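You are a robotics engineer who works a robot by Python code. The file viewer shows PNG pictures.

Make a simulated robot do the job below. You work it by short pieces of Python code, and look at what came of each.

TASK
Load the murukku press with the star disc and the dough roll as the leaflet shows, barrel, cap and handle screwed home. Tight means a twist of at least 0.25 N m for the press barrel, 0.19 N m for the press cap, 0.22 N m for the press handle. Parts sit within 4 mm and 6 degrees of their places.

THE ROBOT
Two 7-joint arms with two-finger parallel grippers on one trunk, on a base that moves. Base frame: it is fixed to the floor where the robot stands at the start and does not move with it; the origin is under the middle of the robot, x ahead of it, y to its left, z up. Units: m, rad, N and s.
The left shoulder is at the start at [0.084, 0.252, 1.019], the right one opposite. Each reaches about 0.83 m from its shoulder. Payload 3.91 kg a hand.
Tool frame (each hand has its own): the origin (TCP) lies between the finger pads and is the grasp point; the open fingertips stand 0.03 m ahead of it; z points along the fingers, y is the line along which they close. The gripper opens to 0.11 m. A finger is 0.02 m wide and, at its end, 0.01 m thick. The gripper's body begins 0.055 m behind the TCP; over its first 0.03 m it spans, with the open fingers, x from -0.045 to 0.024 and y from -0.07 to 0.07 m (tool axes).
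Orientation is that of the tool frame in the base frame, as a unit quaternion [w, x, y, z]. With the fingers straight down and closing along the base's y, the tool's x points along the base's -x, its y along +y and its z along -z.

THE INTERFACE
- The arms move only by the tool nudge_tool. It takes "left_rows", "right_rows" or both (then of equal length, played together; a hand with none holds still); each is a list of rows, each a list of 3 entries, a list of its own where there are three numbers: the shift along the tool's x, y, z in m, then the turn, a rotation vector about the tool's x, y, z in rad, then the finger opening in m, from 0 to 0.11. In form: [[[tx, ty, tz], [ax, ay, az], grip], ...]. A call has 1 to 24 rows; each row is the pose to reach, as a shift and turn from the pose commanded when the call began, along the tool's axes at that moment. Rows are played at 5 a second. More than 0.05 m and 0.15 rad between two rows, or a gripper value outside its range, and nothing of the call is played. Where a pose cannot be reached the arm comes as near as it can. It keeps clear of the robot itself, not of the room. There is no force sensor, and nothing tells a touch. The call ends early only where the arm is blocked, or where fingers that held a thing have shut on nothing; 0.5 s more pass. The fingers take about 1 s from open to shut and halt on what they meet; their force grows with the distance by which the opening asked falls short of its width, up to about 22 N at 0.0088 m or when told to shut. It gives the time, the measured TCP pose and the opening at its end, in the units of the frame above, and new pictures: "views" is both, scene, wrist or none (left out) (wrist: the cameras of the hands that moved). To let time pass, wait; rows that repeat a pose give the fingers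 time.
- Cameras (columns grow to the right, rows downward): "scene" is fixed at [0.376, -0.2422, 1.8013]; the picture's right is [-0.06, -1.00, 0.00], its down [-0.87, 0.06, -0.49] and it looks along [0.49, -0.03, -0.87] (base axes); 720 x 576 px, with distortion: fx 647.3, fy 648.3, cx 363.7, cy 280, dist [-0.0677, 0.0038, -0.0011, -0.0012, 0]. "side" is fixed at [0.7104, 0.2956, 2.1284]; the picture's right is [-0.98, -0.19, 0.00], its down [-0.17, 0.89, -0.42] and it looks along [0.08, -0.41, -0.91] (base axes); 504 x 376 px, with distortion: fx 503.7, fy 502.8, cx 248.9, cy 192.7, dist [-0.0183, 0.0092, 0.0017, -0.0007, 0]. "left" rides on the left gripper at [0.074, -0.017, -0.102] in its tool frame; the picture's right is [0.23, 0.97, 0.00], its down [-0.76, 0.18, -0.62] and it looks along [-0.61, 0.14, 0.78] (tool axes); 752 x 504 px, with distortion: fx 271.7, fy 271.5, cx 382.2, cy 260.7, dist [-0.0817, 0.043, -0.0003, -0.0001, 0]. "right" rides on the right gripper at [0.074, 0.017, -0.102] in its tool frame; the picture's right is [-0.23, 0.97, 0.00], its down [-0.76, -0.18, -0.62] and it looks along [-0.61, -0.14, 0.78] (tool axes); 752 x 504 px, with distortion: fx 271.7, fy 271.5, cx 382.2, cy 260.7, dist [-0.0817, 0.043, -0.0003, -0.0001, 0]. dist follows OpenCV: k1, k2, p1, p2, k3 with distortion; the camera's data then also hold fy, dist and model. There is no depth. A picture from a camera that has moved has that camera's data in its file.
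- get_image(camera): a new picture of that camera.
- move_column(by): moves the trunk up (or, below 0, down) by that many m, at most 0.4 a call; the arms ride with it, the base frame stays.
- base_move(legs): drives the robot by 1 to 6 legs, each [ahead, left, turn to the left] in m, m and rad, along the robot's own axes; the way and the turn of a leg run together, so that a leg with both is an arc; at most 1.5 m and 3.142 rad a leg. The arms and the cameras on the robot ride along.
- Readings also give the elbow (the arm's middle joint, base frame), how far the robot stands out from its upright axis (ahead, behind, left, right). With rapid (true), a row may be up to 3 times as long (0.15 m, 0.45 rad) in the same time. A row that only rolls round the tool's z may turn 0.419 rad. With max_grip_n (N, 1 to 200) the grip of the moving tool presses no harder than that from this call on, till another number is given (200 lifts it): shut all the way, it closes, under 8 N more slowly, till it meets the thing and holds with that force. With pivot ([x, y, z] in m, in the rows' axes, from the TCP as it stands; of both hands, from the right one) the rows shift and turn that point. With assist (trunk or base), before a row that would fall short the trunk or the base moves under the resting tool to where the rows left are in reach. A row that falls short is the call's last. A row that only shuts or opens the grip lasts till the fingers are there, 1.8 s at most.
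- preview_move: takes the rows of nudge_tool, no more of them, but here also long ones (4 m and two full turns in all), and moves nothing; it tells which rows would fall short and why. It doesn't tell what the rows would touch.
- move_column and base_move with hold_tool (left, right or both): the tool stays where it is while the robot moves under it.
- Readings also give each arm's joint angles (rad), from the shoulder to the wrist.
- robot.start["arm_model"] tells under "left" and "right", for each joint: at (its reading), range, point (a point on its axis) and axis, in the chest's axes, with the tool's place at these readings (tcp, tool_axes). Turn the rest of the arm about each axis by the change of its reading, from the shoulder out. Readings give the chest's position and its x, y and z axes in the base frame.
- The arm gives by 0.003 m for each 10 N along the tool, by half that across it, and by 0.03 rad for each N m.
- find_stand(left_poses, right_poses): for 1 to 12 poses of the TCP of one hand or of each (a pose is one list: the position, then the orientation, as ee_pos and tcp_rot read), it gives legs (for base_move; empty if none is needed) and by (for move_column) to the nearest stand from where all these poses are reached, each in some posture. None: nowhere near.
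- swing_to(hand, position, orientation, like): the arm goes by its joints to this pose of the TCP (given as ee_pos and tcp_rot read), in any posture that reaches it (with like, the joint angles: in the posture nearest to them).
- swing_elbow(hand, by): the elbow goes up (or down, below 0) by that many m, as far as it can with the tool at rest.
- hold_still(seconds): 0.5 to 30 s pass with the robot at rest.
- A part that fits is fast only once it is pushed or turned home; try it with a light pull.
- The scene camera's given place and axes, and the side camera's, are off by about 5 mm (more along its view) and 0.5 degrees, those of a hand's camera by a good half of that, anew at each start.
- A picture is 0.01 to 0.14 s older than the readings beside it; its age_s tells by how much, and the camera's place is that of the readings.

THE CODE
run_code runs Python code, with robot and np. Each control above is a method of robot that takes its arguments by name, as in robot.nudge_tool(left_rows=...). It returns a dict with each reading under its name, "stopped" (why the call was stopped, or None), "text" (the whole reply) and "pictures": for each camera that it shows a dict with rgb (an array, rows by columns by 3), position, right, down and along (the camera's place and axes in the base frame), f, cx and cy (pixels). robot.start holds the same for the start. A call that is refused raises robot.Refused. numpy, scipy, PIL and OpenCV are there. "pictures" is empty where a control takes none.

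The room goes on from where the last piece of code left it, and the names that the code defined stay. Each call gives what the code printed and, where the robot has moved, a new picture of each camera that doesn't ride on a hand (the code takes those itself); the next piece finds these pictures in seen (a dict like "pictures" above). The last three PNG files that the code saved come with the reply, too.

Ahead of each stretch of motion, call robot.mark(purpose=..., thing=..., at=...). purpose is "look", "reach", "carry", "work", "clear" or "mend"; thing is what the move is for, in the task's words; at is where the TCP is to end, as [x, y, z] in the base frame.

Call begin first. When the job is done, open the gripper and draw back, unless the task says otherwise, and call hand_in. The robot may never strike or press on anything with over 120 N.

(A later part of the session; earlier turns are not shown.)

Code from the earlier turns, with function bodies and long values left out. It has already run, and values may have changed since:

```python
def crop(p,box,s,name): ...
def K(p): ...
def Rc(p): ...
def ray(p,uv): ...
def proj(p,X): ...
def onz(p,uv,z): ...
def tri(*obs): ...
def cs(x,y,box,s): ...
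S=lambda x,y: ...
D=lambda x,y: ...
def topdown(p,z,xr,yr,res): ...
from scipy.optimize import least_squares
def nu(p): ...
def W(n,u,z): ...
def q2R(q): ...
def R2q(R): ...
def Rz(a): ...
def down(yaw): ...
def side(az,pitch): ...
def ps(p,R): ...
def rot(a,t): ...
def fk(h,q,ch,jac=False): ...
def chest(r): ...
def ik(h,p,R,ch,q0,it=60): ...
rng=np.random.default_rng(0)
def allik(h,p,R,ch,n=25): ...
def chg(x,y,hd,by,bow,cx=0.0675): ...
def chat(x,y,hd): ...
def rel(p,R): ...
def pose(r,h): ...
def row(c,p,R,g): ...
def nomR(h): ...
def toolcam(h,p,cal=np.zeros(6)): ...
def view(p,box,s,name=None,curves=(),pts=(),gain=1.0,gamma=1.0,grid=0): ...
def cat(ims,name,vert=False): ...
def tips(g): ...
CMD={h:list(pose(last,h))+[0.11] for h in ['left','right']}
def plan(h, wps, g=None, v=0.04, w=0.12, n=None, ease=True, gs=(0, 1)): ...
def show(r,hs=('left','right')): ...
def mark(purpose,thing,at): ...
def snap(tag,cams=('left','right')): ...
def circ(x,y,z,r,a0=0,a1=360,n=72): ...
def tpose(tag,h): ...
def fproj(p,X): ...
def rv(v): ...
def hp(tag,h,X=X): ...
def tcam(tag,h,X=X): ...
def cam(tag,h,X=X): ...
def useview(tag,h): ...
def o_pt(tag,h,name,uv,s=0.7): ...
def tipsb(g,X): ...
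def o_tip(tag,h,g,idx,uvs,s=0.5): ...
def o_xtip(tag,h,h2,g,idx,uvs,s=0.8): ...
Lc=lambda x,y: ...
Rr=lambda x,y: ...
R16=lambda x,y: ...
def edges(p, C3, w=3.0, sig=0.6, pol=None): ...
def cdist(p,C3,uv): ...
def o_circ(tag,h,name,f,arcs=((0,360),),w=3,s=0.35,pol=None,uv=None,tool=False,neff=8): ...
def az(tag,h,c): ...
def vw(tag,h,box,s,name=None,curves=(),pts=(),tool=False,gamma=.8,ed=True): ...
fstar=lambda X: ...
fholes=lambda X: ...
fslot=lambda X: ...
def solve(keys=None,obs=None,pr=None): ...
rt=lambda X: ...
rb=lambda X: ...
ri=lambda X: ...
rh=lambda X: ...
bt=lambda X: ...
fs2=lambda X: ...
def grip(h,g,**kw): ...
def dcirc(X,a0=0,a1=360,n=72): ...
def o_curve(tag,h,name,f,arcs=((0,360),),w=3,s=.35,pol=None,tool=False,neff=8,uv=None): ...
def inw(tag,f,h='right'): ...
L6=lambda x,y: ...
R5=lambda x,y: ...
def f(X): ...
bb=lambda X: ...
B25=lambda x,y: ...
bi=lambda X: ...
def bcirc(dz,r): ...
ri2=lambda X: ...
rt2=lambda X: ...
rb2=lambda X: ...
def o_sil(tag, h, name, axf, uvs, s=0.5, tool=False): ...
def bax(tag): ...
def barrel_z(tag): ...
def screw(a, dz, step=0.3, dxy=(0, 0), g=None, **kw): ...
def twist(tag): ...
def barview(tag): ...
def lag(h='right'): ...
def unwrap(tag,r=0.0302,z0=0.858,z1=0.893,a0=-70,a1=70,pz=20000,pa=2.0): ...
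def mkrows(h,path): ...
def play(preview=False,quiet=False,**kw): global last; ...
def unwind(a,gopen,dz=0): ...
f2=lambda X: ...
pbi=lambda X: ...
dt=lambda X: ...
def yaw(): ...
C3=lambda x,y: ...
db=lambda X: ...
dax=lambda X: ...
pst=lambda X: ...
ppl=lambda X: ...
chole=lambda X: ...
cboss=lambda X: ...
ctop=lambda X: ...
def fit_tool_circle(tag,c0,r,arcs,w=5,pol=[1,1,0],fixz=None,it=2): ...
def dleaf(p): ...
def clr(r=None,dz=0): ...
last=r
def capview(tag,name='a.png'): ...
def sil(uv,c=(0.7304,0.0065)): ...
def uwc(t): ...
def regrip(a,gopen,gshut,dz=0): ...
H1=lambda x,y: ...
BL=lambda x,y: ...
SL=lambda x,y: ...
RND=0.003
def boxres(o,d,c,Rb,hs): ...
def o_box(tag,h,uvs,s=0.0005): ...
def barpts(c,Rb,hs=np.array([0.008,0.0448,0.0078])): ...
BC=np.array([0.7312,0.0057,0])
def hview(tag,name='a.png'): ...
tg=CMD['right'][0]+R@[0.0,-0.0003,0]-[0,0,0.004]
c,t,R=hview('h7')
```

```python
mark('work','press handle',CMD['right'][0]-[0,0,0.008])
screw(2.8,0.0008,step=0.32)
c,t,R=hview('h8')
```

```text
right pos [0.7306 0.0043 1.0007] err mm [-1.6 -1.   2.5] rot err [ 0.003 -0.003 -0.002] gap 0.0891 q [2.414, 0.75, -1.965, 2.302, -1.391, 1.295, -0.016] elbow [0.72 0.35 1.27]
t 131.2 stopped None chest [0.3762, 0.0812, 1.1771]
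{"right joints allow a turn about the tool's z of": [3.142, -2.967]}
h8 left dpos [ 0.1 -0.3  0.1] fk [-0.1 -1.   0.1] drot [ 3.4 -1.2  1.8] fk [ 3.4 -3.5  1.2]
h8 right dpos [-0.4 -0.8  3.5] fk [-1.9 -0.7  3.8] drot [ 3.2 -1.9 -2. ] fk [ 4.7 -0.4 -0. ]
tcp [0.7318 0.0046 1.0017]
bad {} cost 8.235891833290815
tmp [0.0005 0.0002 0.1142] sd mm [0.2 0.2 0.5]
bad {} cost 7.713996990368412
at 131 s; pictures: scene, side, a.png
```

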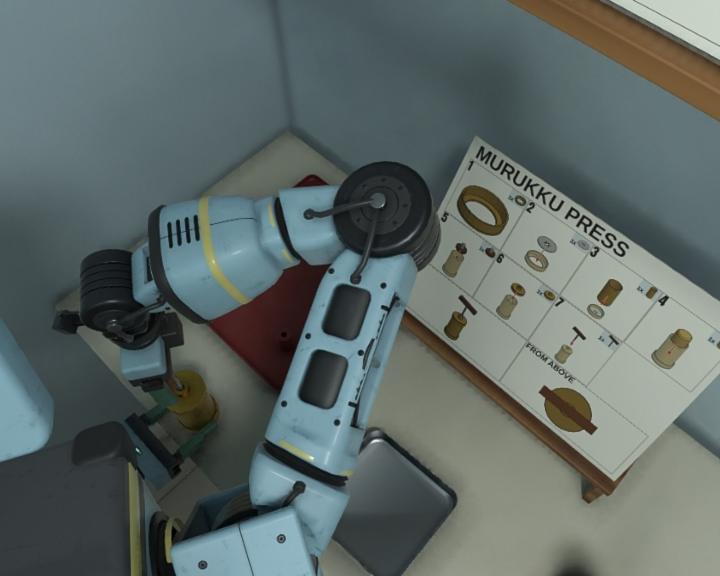

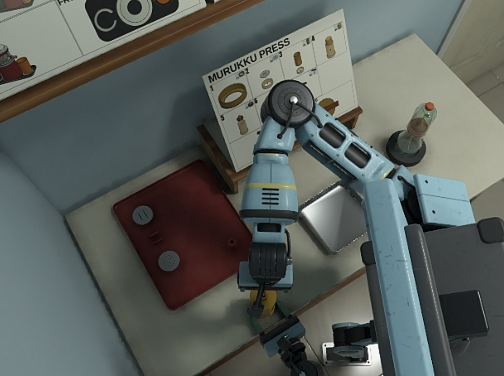

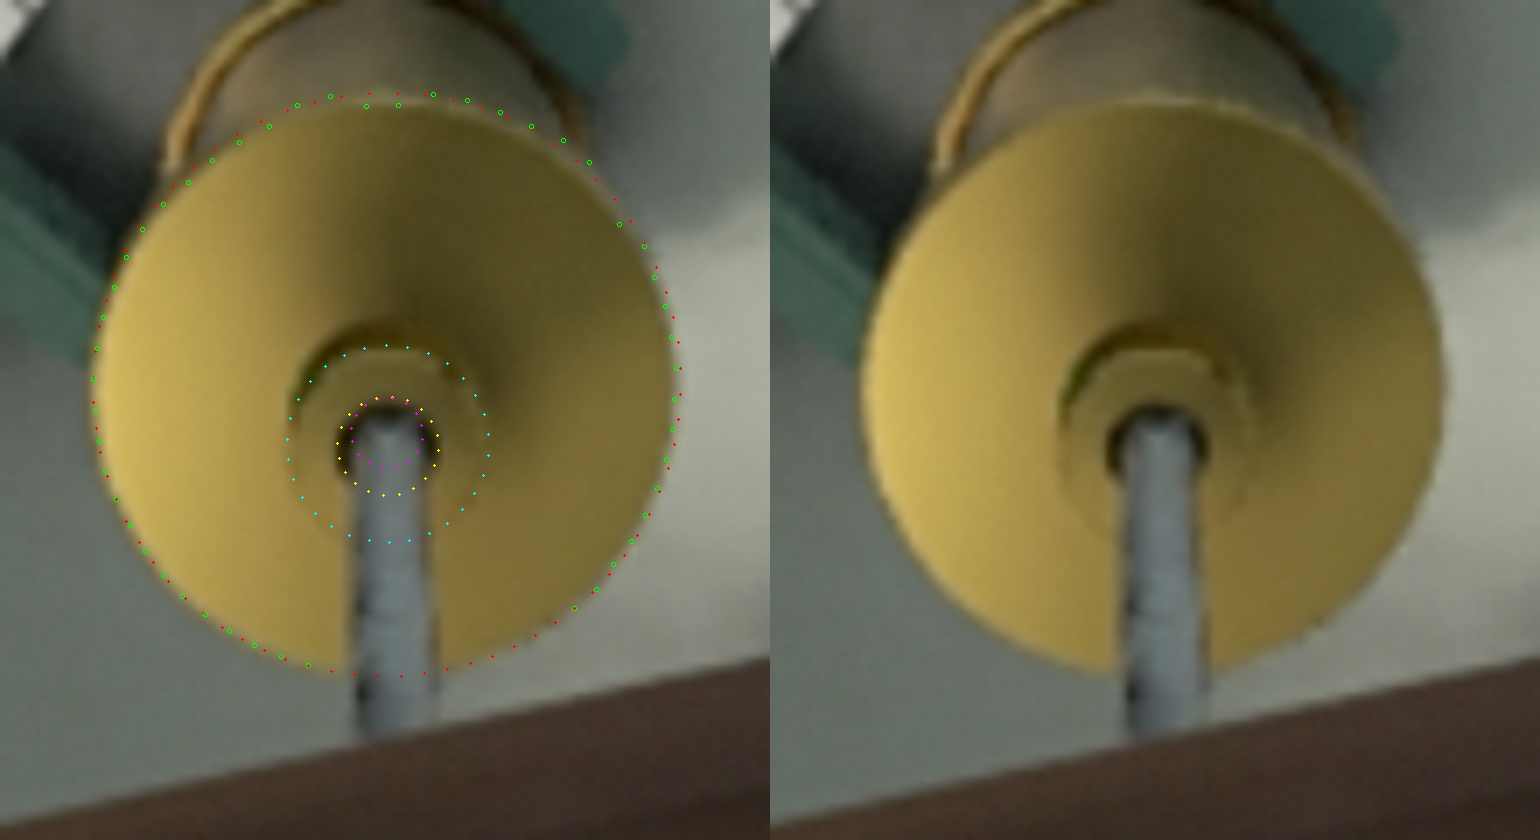

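```python
screw(2.8,0.0015,step=0.35);snap('h9');twist('h9')
grip('right',0.104,quiet=True)
p,R,_=CMD['right'];play(right=[(p+[0,0,0.0006*i/8],Rz(np.pi*i/8)@R,0.104) for i in range(1,9)])
c,t,R=hview('h10')
vw('h10','right',(240,100,540,300),4,'b.png',[barpts(np.array([0,0,0.0186]),np.eye(3))],tool=True,ed=False)
```

```text
right pos [0.731  0.0053 1.0012] err mm [-1.2 -0.   4.5] rot err [-0.001  0.003  0.001] gap 0.0891 q [2.587, 0.675, -2.161, 2.3, -1.321, 1.143, 2.744] elbow [0.7  0.36 1.32]
t 133.1 stopped None chest [0.3763, 0.0819, 1.1764]
{"right joints allow a turn about the tool's z of": [0.349, -5.76]}
h9 left dpos [ 0.1 -0.3 -0.1] fk [-1.3  0.1 -1.3] drot [ 1.2 -0.8  2.5] fk [0.6 0.4 0.4]
h9 right dpos [-0.5  0.2  4.3] fk [-1.9 -0.4  3.4] drot [-0.9  2.3  3.2] fk [-2.2  0.9  5.1]
right pos [0.7318 0.0055 0.9975] err mm [-0.4  0.2  0.2] rot err [-0.003  0.002  0.005] gap 0.1042 q [2.402, 0.747, -1.97, 2.299, -1.401, 1.297, -0.36] elbow [0.72 0.36 1.27]
t 135.8 stopped None chest [0.3764, 0.0822, 1.1786]
{"right joints allow a turn about the tool's z of": [3.491, -2.618]}
h10 left dpos [ 0.2 -0.3 -0. ] fk [-0.4  0.5  0.3] drot [ 1.5 -0.8  2.5] fk [ 0.5 -0.7  0.8]
h10 right dpos [ 0.4 -0.1  1.2] fk [-1.2 -0.5  1.6] drot [-3.4  1.8  4.2] fk [-3.1  1.8  3.4]
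tcp [0.7326 0.0053 0.9985]
bad {} cost 6.272855140575854
tmp [0.0021 0.0009 0.111 ] sd mm [0.2 0.2 0.5]
bad {} cost 6.636206796706418
at 136 s; pictures: scene, side, a.png, b.png
```

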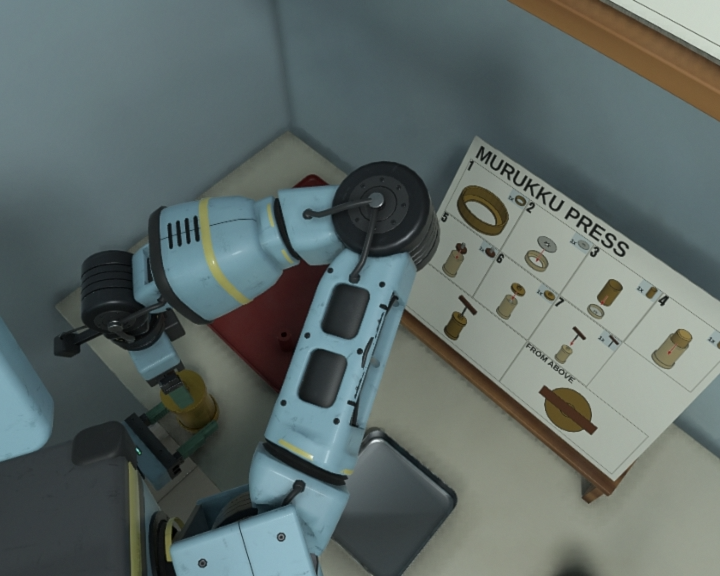

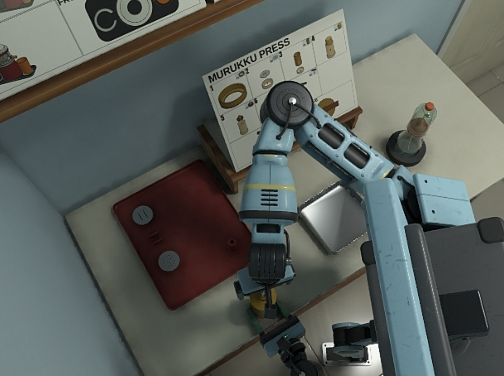

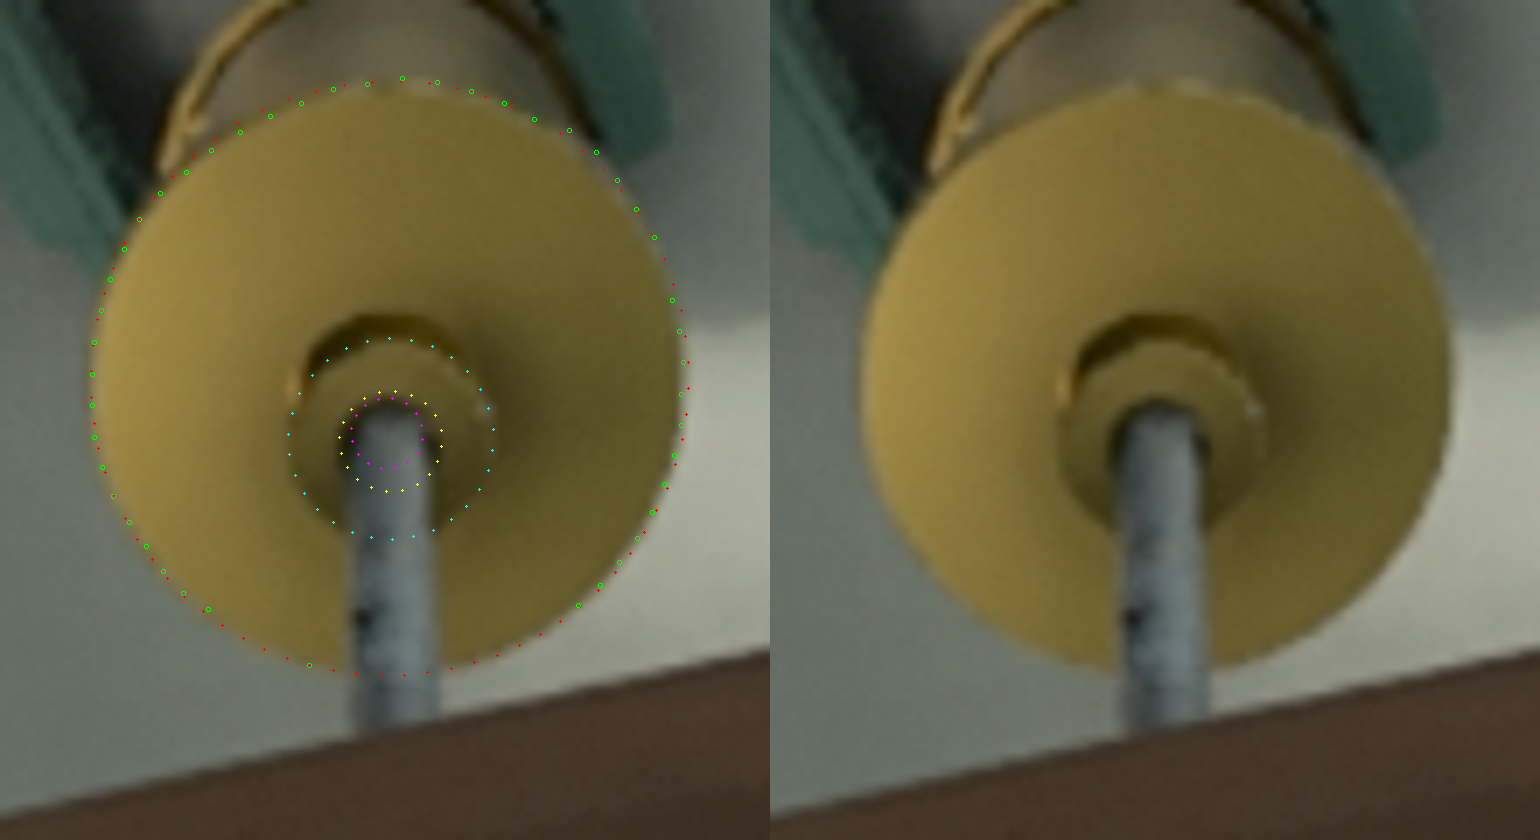

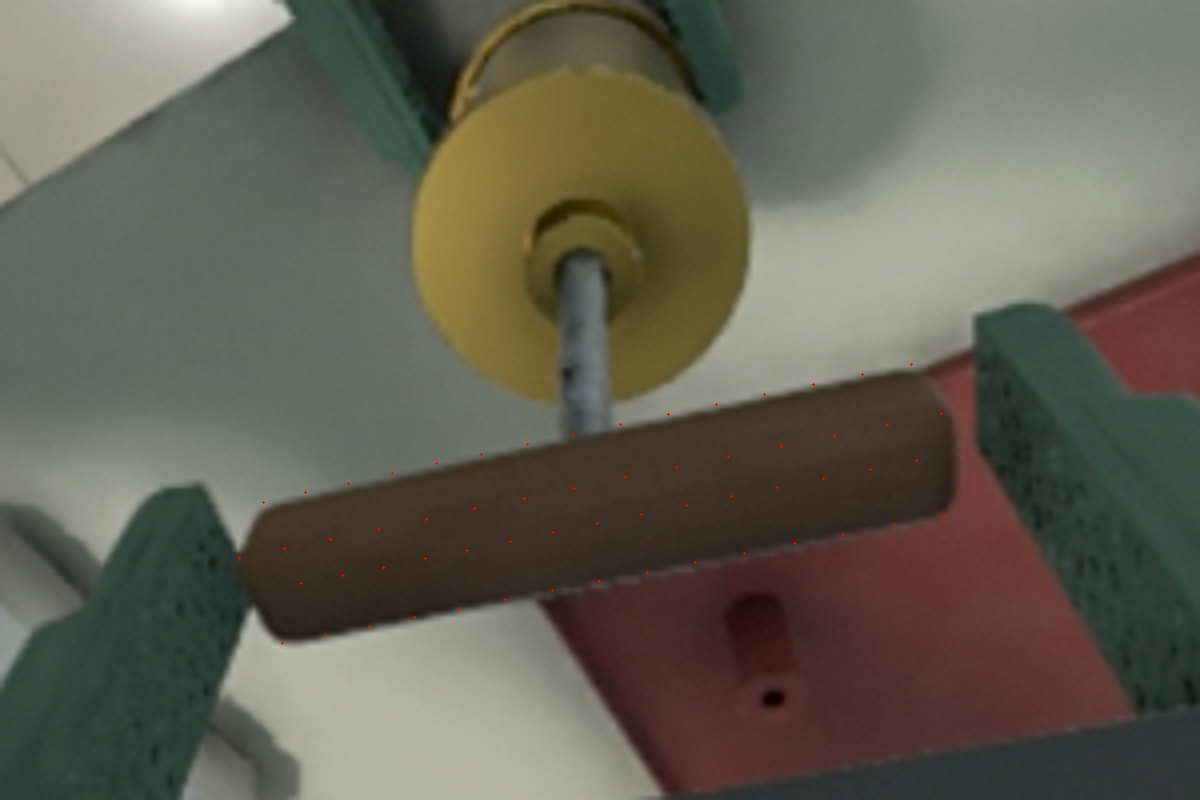

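```python
from scipy.spatial import ConvexHull
HS=np.array([0.008,0.0448,0.0078])
def fit_bar(tag,c0,ends=True):
    p=tcam(tag,'right');x=np.r_[c0,0.]
    sph=rng.normal(size=(300,3));sph*=RND/np.linalg.norm(sph,axis=1)[:,None]
    cor=np.array([[a,b,c] for a in(-1,1) for b in(-1,1) for c in(-1,1)])*(HS-RND);P0=(cor[:,None]+sph[None]).reshape(-1,3)
    for it in range(2):
        Q=P0@Rz(x[3]).T+x[:3];hv=ConvexHull(fproj(p,Q)).vertices;Hh=Q[np.r_[hv,hv[0]]];s=np.r_[0,np.cumsum(np.linalg.norm(np.diff(fproj(p,Hh),axis=0),axis=1))]
        C=np.array([np.interp(np.linspace(0,s[-1],130),s,Hh[:,k]) for k in range(3)]).T
        uv=edges(p,C,w=4 if it==0 else 2);rays=[ray(p,u) for u in uv]
        x=least_squares(lambda x:np.array([boxres(o,d,x[:3],Rz(x[3]),HS) for o,d in rays])/0.0002,x,x_scale=1e-3,loss='cauchy',max_nfev=12).x
    return x
b10=fit_bar('h10',[0.0015,0.0007,0.017]);print('bar',b10,'above cap',c[2]-b10[2]);print('h2',fit_bar('h2',[-0.0005,0.001,0.0186]))
p,Rm,_=CMD['right'];tg=p+Rm@np.r_[b10[:2],0]*0.6+[0,0,0.001]
play(right=[(tg,Rm,0.104),(tg,Rm,0.075)],quiet=True);snap('h11');twist('h11')
for i in range(2):
    screw(np.pi/2,0.00095,step=0.32,quiet=True);snap('h12_%d'%i);twist('h12_%d'%i)
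    if lag('left')<-0.007: break
show(last)
```

```text
bar [-0.0022  0.0017  0.0216 -0.0066] above cap 0.08944632337515744
h2 [-0.0018  0.0001  0.0192 -0.0102]
h11 left dpos [ 0.2 -0.3  0. ] fk [-0.3  0.7 -0.1] drot [0.6 0.1 3.7] fk [0.3 1.3 2.7]
h11 right dpos [ 0.6 -0.5  1.5] fk [-1.7 -0.4  1.3] drot [-2.5  1.9  2.6] fk [-2.5  0.8  1.8]
h12_0 left dpos [ 0.   0.2 -0.4] fk [-0.4  0.4  0.2] drot [-0.5  3.6  1.2] fk [-1.5  5.5  2.1]
h12_0 right dpos [-0.8 -1.3  1.2] fk [-2.5 -0.6  1.4] drot [ 4.3 12.5  1.7] fk [ 6.  11.6  2.1]
h12_1 left dpos [ 0.2 -0.2 -0.1] fk [-0.3 -0.1  0.6] drot [ 2.9 -3.8  1.6] fk [ 3.4 -3.5  1.2]
h12_1 right dpos [-0.6 -0.2  1.1] fk [-2.  -0.3  1.3] drot [ 4.   5.5 -3.3] fk [ 3.1  3.7 -3. ]
left pos [0.7171 0.0199 0.7968] err mm [ 0.3 -0.6  0.2] rot err [ 0.002 -0.004  0.002] gap 0.066 q [0.768, 0.272, -1.354, 1.71, -0.761, -0.253, -1.955] elbow [-0.02  0.6   0.86]
right pos [0.7325 0.0053 0.9975] err mm [-1.2  0.6  1.1] rot err [ 0.003  0.005 -0.003] gap 0.0891 q [2.574, 0.682, -2.164, 2.297, -1.332, 1.138, 2.747] elbow [0.7  0.36 1.31]
t 139.3 stopped None chest [0.376, 0.0821, 1.1776]
{"right joints allow a turn about the tool's z of": [0.349, -5.76]}
at 139 s; pictures: scene, side
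```

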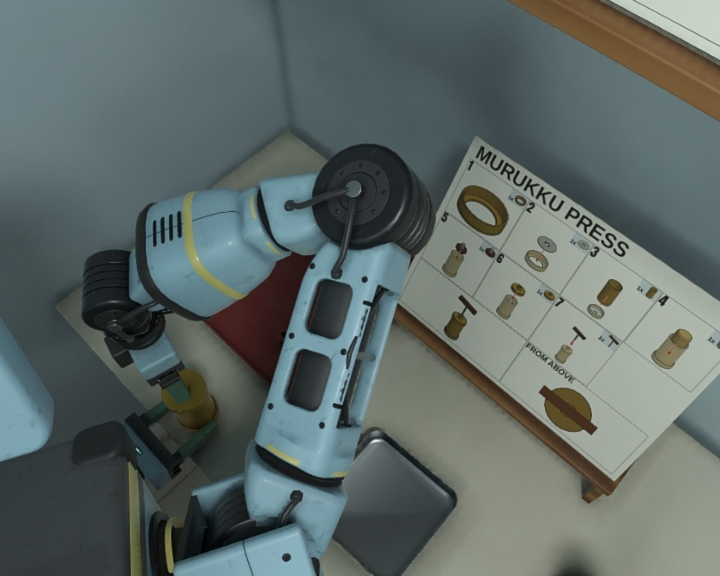

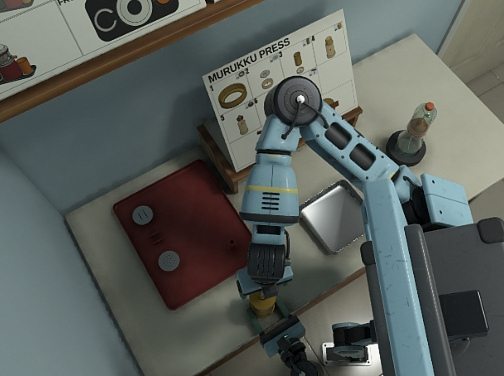

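```python
CX=np.array([0.7320,0.0063])
def rewind():
    grip('right',0.104,quiet=True)
    p,R,_=CMD['right'];d=np.r_[CX-p[:2],0];play(right=[(p+d*i/8,Rz(np.pi*i/8)@R,0.104) for i in range(1,9)],quiet=True)
rewind()
c,t,R=hview('h13');b=fit_bar('h13',[c[0],c[1],0.018]);print(b,c[2]-b[2])
vw('h13','right',(270,170,510,280),6,'b.png',[barpts(b[:3],Rz(b[3])),barpts(np.array([c[0],c[1],0.018]),np.eye(3))],tool=True,ed=False)
```

```text
h13 left dpos [ 0.5  0.4 -0.4] fk [-0.7 -0.1 -0.7] drot [ 3.  -2.7  2. ] fk [ 0.9 -0.9  2.2]
h13 right dpos [ 0.5 -1.6  1.5] fk [-0.3 -1.4  1.7] drot [-0.8 -3.5  5.3] fk [-1.1 -3.9  6.6]
tcp [0.7325 0.0047 0.9979]
bad {} cost 7.285737668166141
tmp [ 0.0022 -0.0005  0.1104] sd mm [0.2 0.2 0.5]
bad {} cost 7.2723498416914945
[-0.0021  0.0005  0.0232 -0.0019] 0.0871630042441575
at 142 s; pictures: scene, side, a.png, b.png
```

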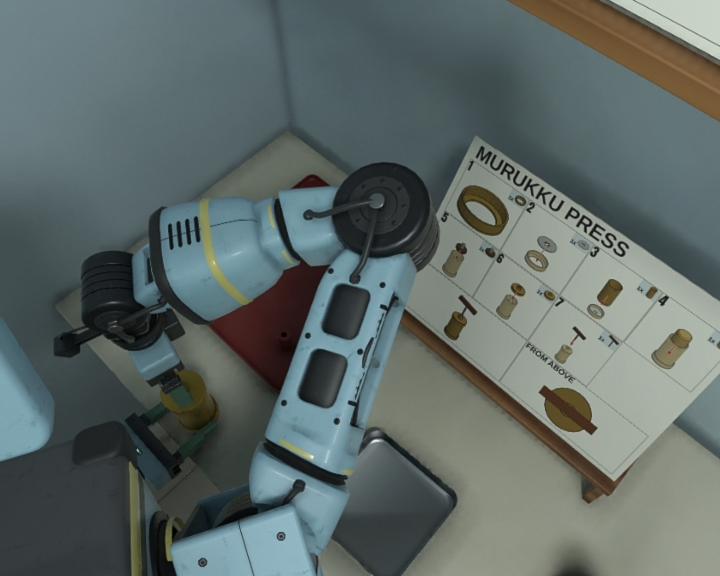

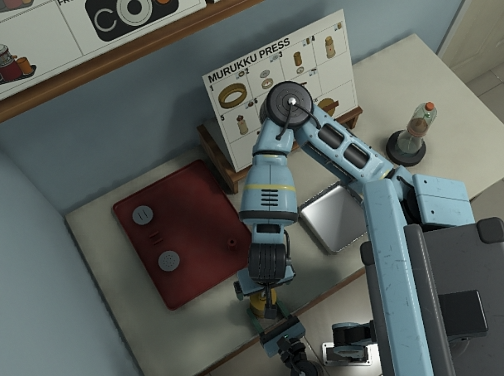

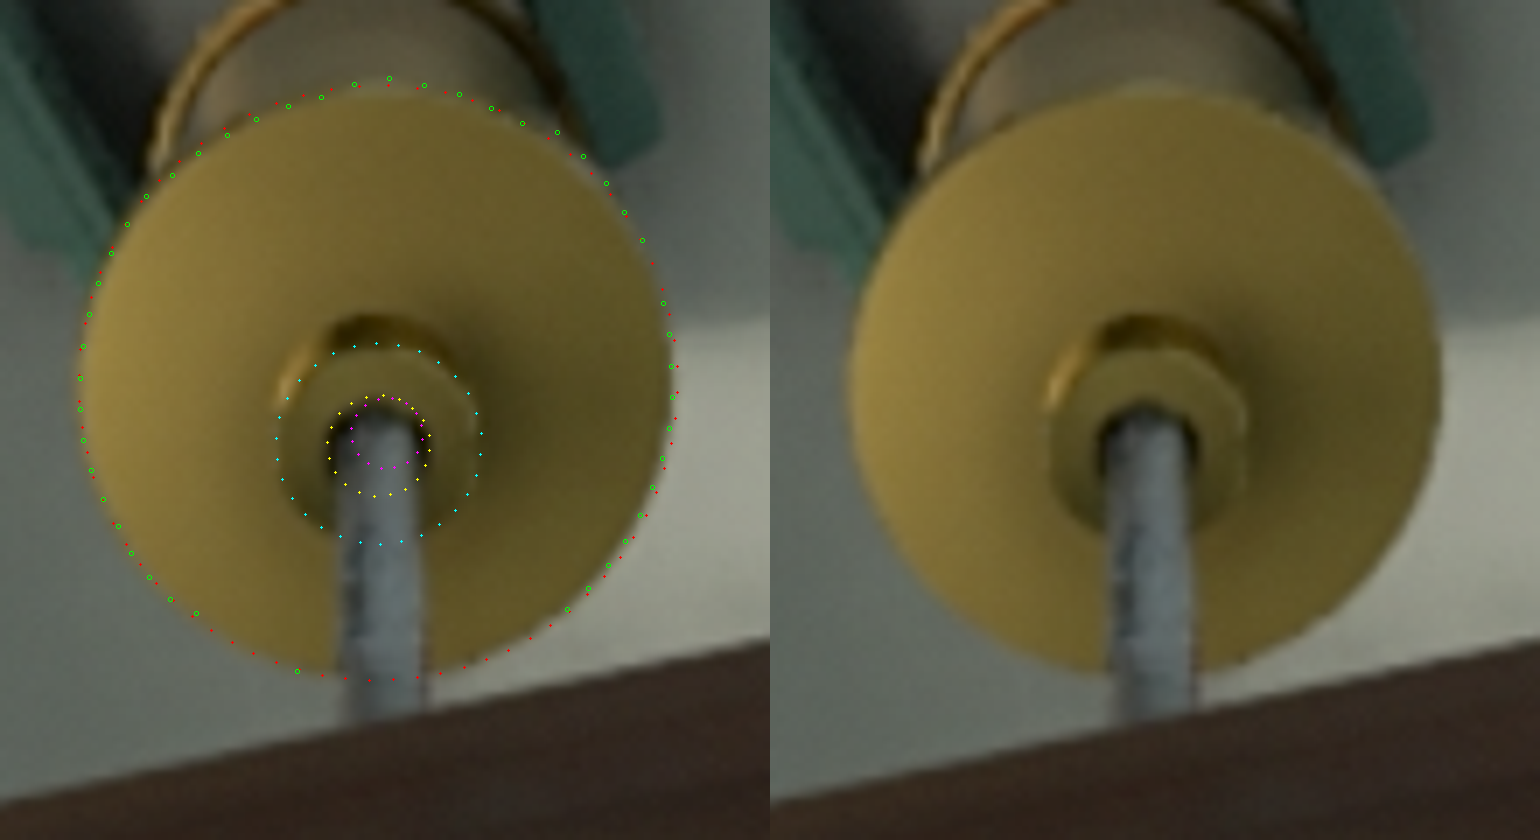

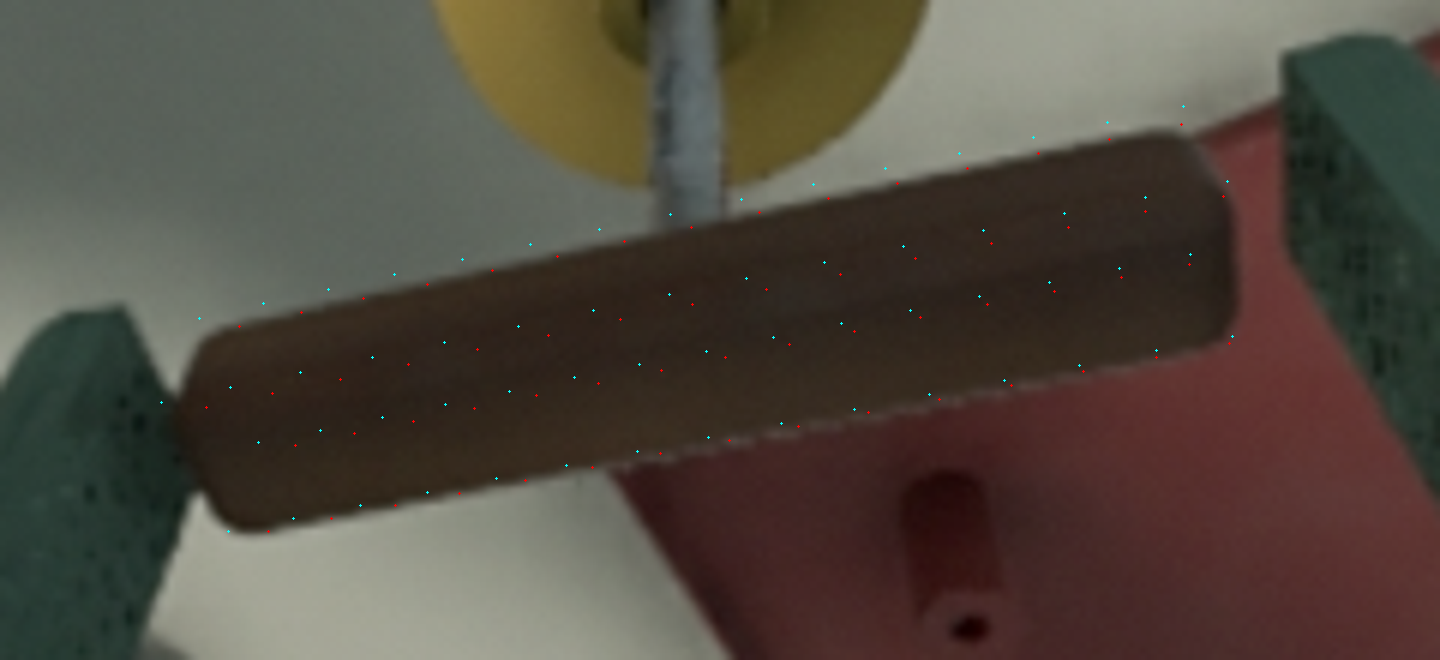

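```python
CX=np.array([0.7314,0.0068]);p,Rm,_=CMD['right'];tg=np.r_[CX,p[2]]
play(right=[(tg,Rm,0.104),(tg,Rm,0.075)],quiet=True)
def stroke(k):
    for i in range(2):
        screw(np.pi/2,0.001,step=0.32,quiet=True);tag='hs%d_%d'%(k,i);snap(tag);twist(tag)
        if lag('left')<-0.006: return True
    return False
done=stroke(3)
if not done:
    rewind();grip('right',0.075,quiet=True);done=stroke(4)
print(done);show(last)
c,t,R=hview('h14');vw('h14','right',(270,170,510,280),6,'b.png',[barpts(np.array([0,0,0.0186]),np.eye(3))],tool=True,ed=False)
```

```text
hs3_0 left dpos [ 0.3  0.4 -0.5] fk [-0.7  0.8 -0.9] drot [ 2.7 -3.2 -0. ] fk [ 1.9 -2.6  1.9]
hs3_0 right dpos [ 0.4 -1.4  2.2] fk [-1.2 -0.7  1.9] drot [-5.   0.1 -6.6] fk [-3.  -1.7 -6.6]
hs3_1 left dpos [ 0.2  0.5 -0.4] fk [-0.4  0.9 -0.8] drot [ 0.4 -3.4  0.1] fk [ 1.2 -1.8  2. ]
hs3_1 right dpos [ 0.2 -0.4  2.3] fk [-1.4 -1.   1.9] drot [-1.4  2.9 -8.1] fk [-3.   1.8 -6.6]
hs4_0 left dpos [ 0.3  0.3 -0.4] fk [-0.9 -0.   0.2] drot [ 2.3 -5.6 -0.3] fk [ 0.1 -5.7 -0.5]
hs4_0 right dpos [ 0.6 -1.   1.2] fk [-2. -1.  1.] drot [-4.5 -3.1 -3.2] fk [-4.1 -2.3 -3.4]
hs4_1 left dpos [ 0.2  0.1 -0.4] fk [-0.9  0.6 -0.6] drot [ 0.8 -2.9 -0.4] fk [-0.1 -1.6  0.3]
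hs4_1 right dpos [ 0.9 -0.7  1.4] fk [-2.  -1.2  0.7] drot [-1.7 -0.2 -2.1] fk [-2.8  1.6 -2.1]
False
left pos [0.7166 0.0203 0.7964] err mm [-0.2 -0.2 -0.2] rot err [ 0.001 -0.002  0.   ] gap 0.066 q [0.763, 0.274, -1.349, 1.71, -0.766, -0.246, -1.951] elbow [-0.02  0.6   0.87]
right pos [0.7317 0.0058 0.9934] err mm [ 0.3 -1.   1. ] rot err [-0.003 -0.001 -0.003] gap 0.089 q [2.569, 0.668, -2.169, 2.302, -1.344, 1.131, 2.765] elbow [0.7  0.36 1.31]
t 151.5 stopped None chest [0.3762, 0.0819, 1.1772]
{"right joints allow a turn about the tool's z of": [0.349, -5.76]}
h14 left dpos [ 0.2  0.1 -0.4] fk [-0.9  0.6 -0.6] drot [ 0.8 -2.9 -0.4] fk [-0.1 -1.6  0.3]
h14 right dpos [ 0.9 -0.7  1.4] fk [-2.  -1.2  0.7] drot [-1.7 -0.2 -2.1] fk [-2.8  1.6 -2.1]
tcp [0.7323 0.0061 0.9938]
bad {} cost 8.875584597051605
tmp [ 0.0004 -0.0002  0.1061] sd mm [0.2 0.2 0.4]
bad {} cost 6.89707847736411
at 151 s; pictures: scene, side, a.png, b.png
```

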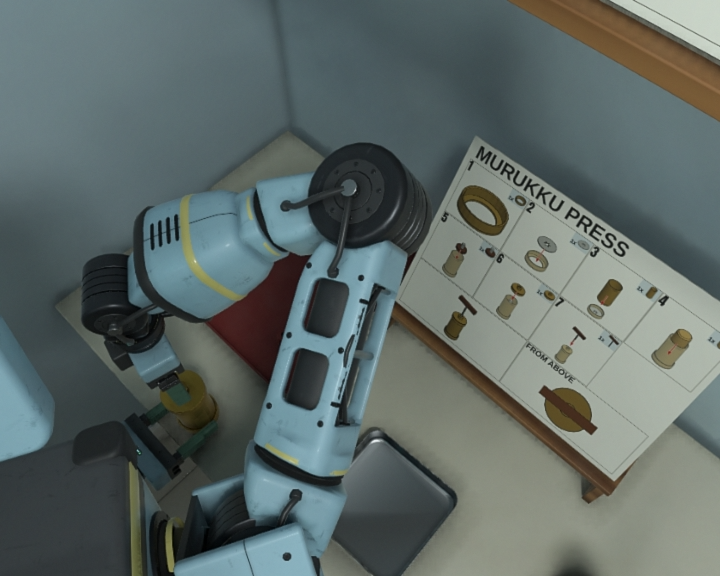

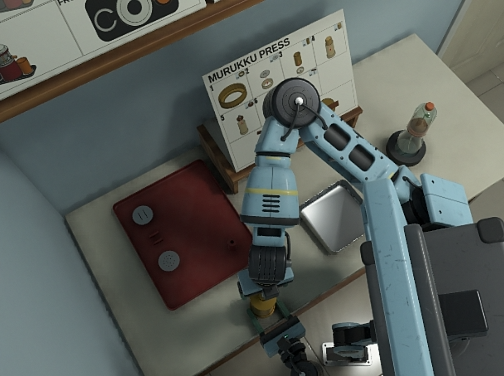

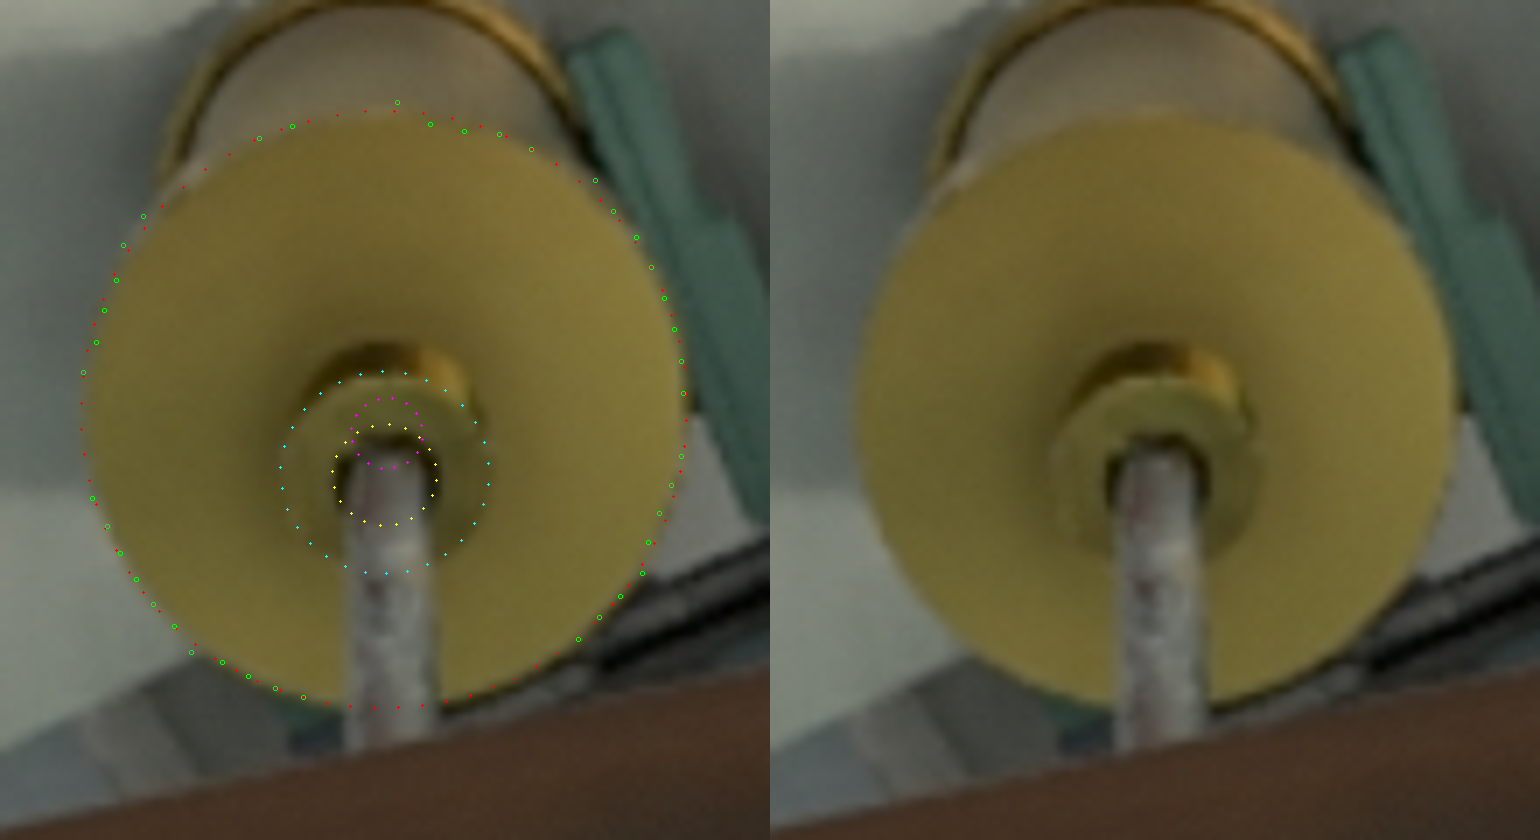

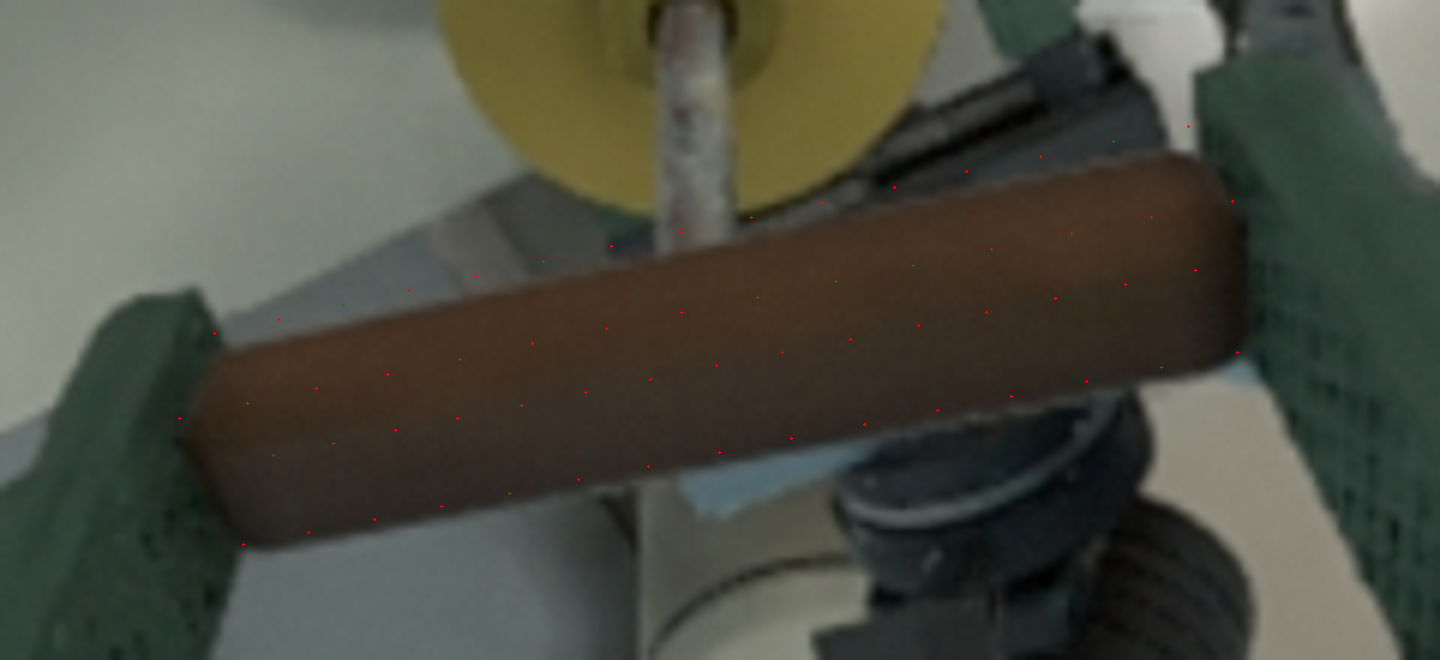

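```python
for k in (5,6,7):
    rewind();grip('right',0.075,quiet=True);done=stroke(k)
    if done: break
print(done);show(last)
c,t,R=hview('h15');vw('h15','right',(270,170,510,280),6,'b.png',[barpts(np.array([0,0,0.0186]),np.eye(3))],tool=True,ed=False)
cat([vw(t_,'left',(250,0,620,320),2,ed=False) for t_ in ('h14','h15')],'c.png')
```

```text
hs5_0 left dpos [ 0.3 -0.  -0.3] fk [-0.2 -0.4 -1.2] drot [ 2.  -4.3 -1.5] fk [ 2.  -5.5 -0.7]
hs5_0 right dpos [ 0.4 -1.1  1.1] fk [-1.  -1.3 -0.9] drot [-1.2 -2.  -3.5] fk [-1.7 -0.8 -2.8]
hs5_1 left dpos [ 0.3  0.1 -0.3] fk [0.7 1.  0. ] drot [ 0.2 -2.2  0.5] fk [ 0.7 -1.2  2.1]
hs5_1 right dpos [ 0.5 -1.2  1.4] fk [-0.2 -1.1  1.6] drot [-3.4 -1.8 -3.9] fk [-2.6 -0.1 -4.1]
hs6_0 left dpos [-0.2 -0.2 -0.5] fk [0.4 0.6 0.3] drot [ 3.2 -3.   0.5] fk [ 1.3 -1.2  2.1]
hs6_0 right dpos [ 1.2 -0.8  1.9] fk [ 0.5 -0.8  2.1] drot [-2.3 -3.2 -5.2] fk [-2.3 -2.9 -4.6]
hs6_1 left dpos [-1.   0.   0.1] fk [1.  0.5 0.6] drot [-0.9 -3.9 -0.6] fk [-0.2 -6.3  2.1]
hs6_1 right dpos [-0.1 -1.7  1.2] fk [-0.8 -1.4  2.2] drot [-4.5 -3.5 -2.4] fk [-5.  -2.4 -1.8]
hs7_0 left dpos [0.2 0.3 0.3] fk [ 1.4 -0.3 -0.1] drot [ 2.9 -2.1  1.1] fk [ 1.8 -2.2  0.3]
hs7_0 right dpos [ 1.3 -0.7  1.4] fk [ 1.3 -1.4  0.6] drot [-3.9  0.1 -4.3] fk [-3.5  1.  -5.3]
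hs7_1 left dpos [0.1 0.5 0.3] fk [1.  1.4 0.8] drot [ 4.  -1.5  0.1] fk [ 2.6 -2.7  1.3]
hs7_1 right dpos [ 0.4 -1.5  1.6] fk [-0.3 -0.8  2.2] drot [-1.9 -0.5 -6.7] fk [-0.3  0.4 -5.2]
False
left pos [0.7165 0.0203 0.7964] err mm [-0.3 -0.2 -0.2] rot err [ 0.005 -0.001  0.   ] gap 0.066 q [0.77, 0.276, -1.354, 1.714, -0.761, -0.253, -1.953] elbow [-0.02  0.6   0.86]
right pos [0.7307 0.0062 0.9873] err mm [-0.7 -0.6  0.9] rot err [-0.003 -0.001 -0.008] gap 0.0891 q [2.531, 0.682, -2.143, 2.304, -1.375, 1.15, 2.782] elbow [0.71 0.36 1.3 ]
t 169.9 stopped None chest [0.3778, 0.0823, 1.1776]
{"right joints allow a turn about the tool's z of": [0.349, -5.76]}
h15 left dpos [0.1 0.5 0.3] fk [1.  1.4 0.8] drot [ 4.  -1.5  0.1] fk [ 2.6 -2.7  1.3]
h15 right dpos [ 0.4 -1.5  1.6] fk [-0.3 -0.8  2.2] drot [-1.9 -0.5 -6.7] fk [-0.3  0.4 -5.2]
tcp [0.7318 0.0053 0.988 ]
bad {} cost 7.7926613802496085
tmp [ 0.0004 -0.0003  0.1001] sd mm [0.2 0.2 0.4]
bad {} cost 5.638285956050835
at 170 s; pictures: scene, side, a.png, b.png, c.png
```

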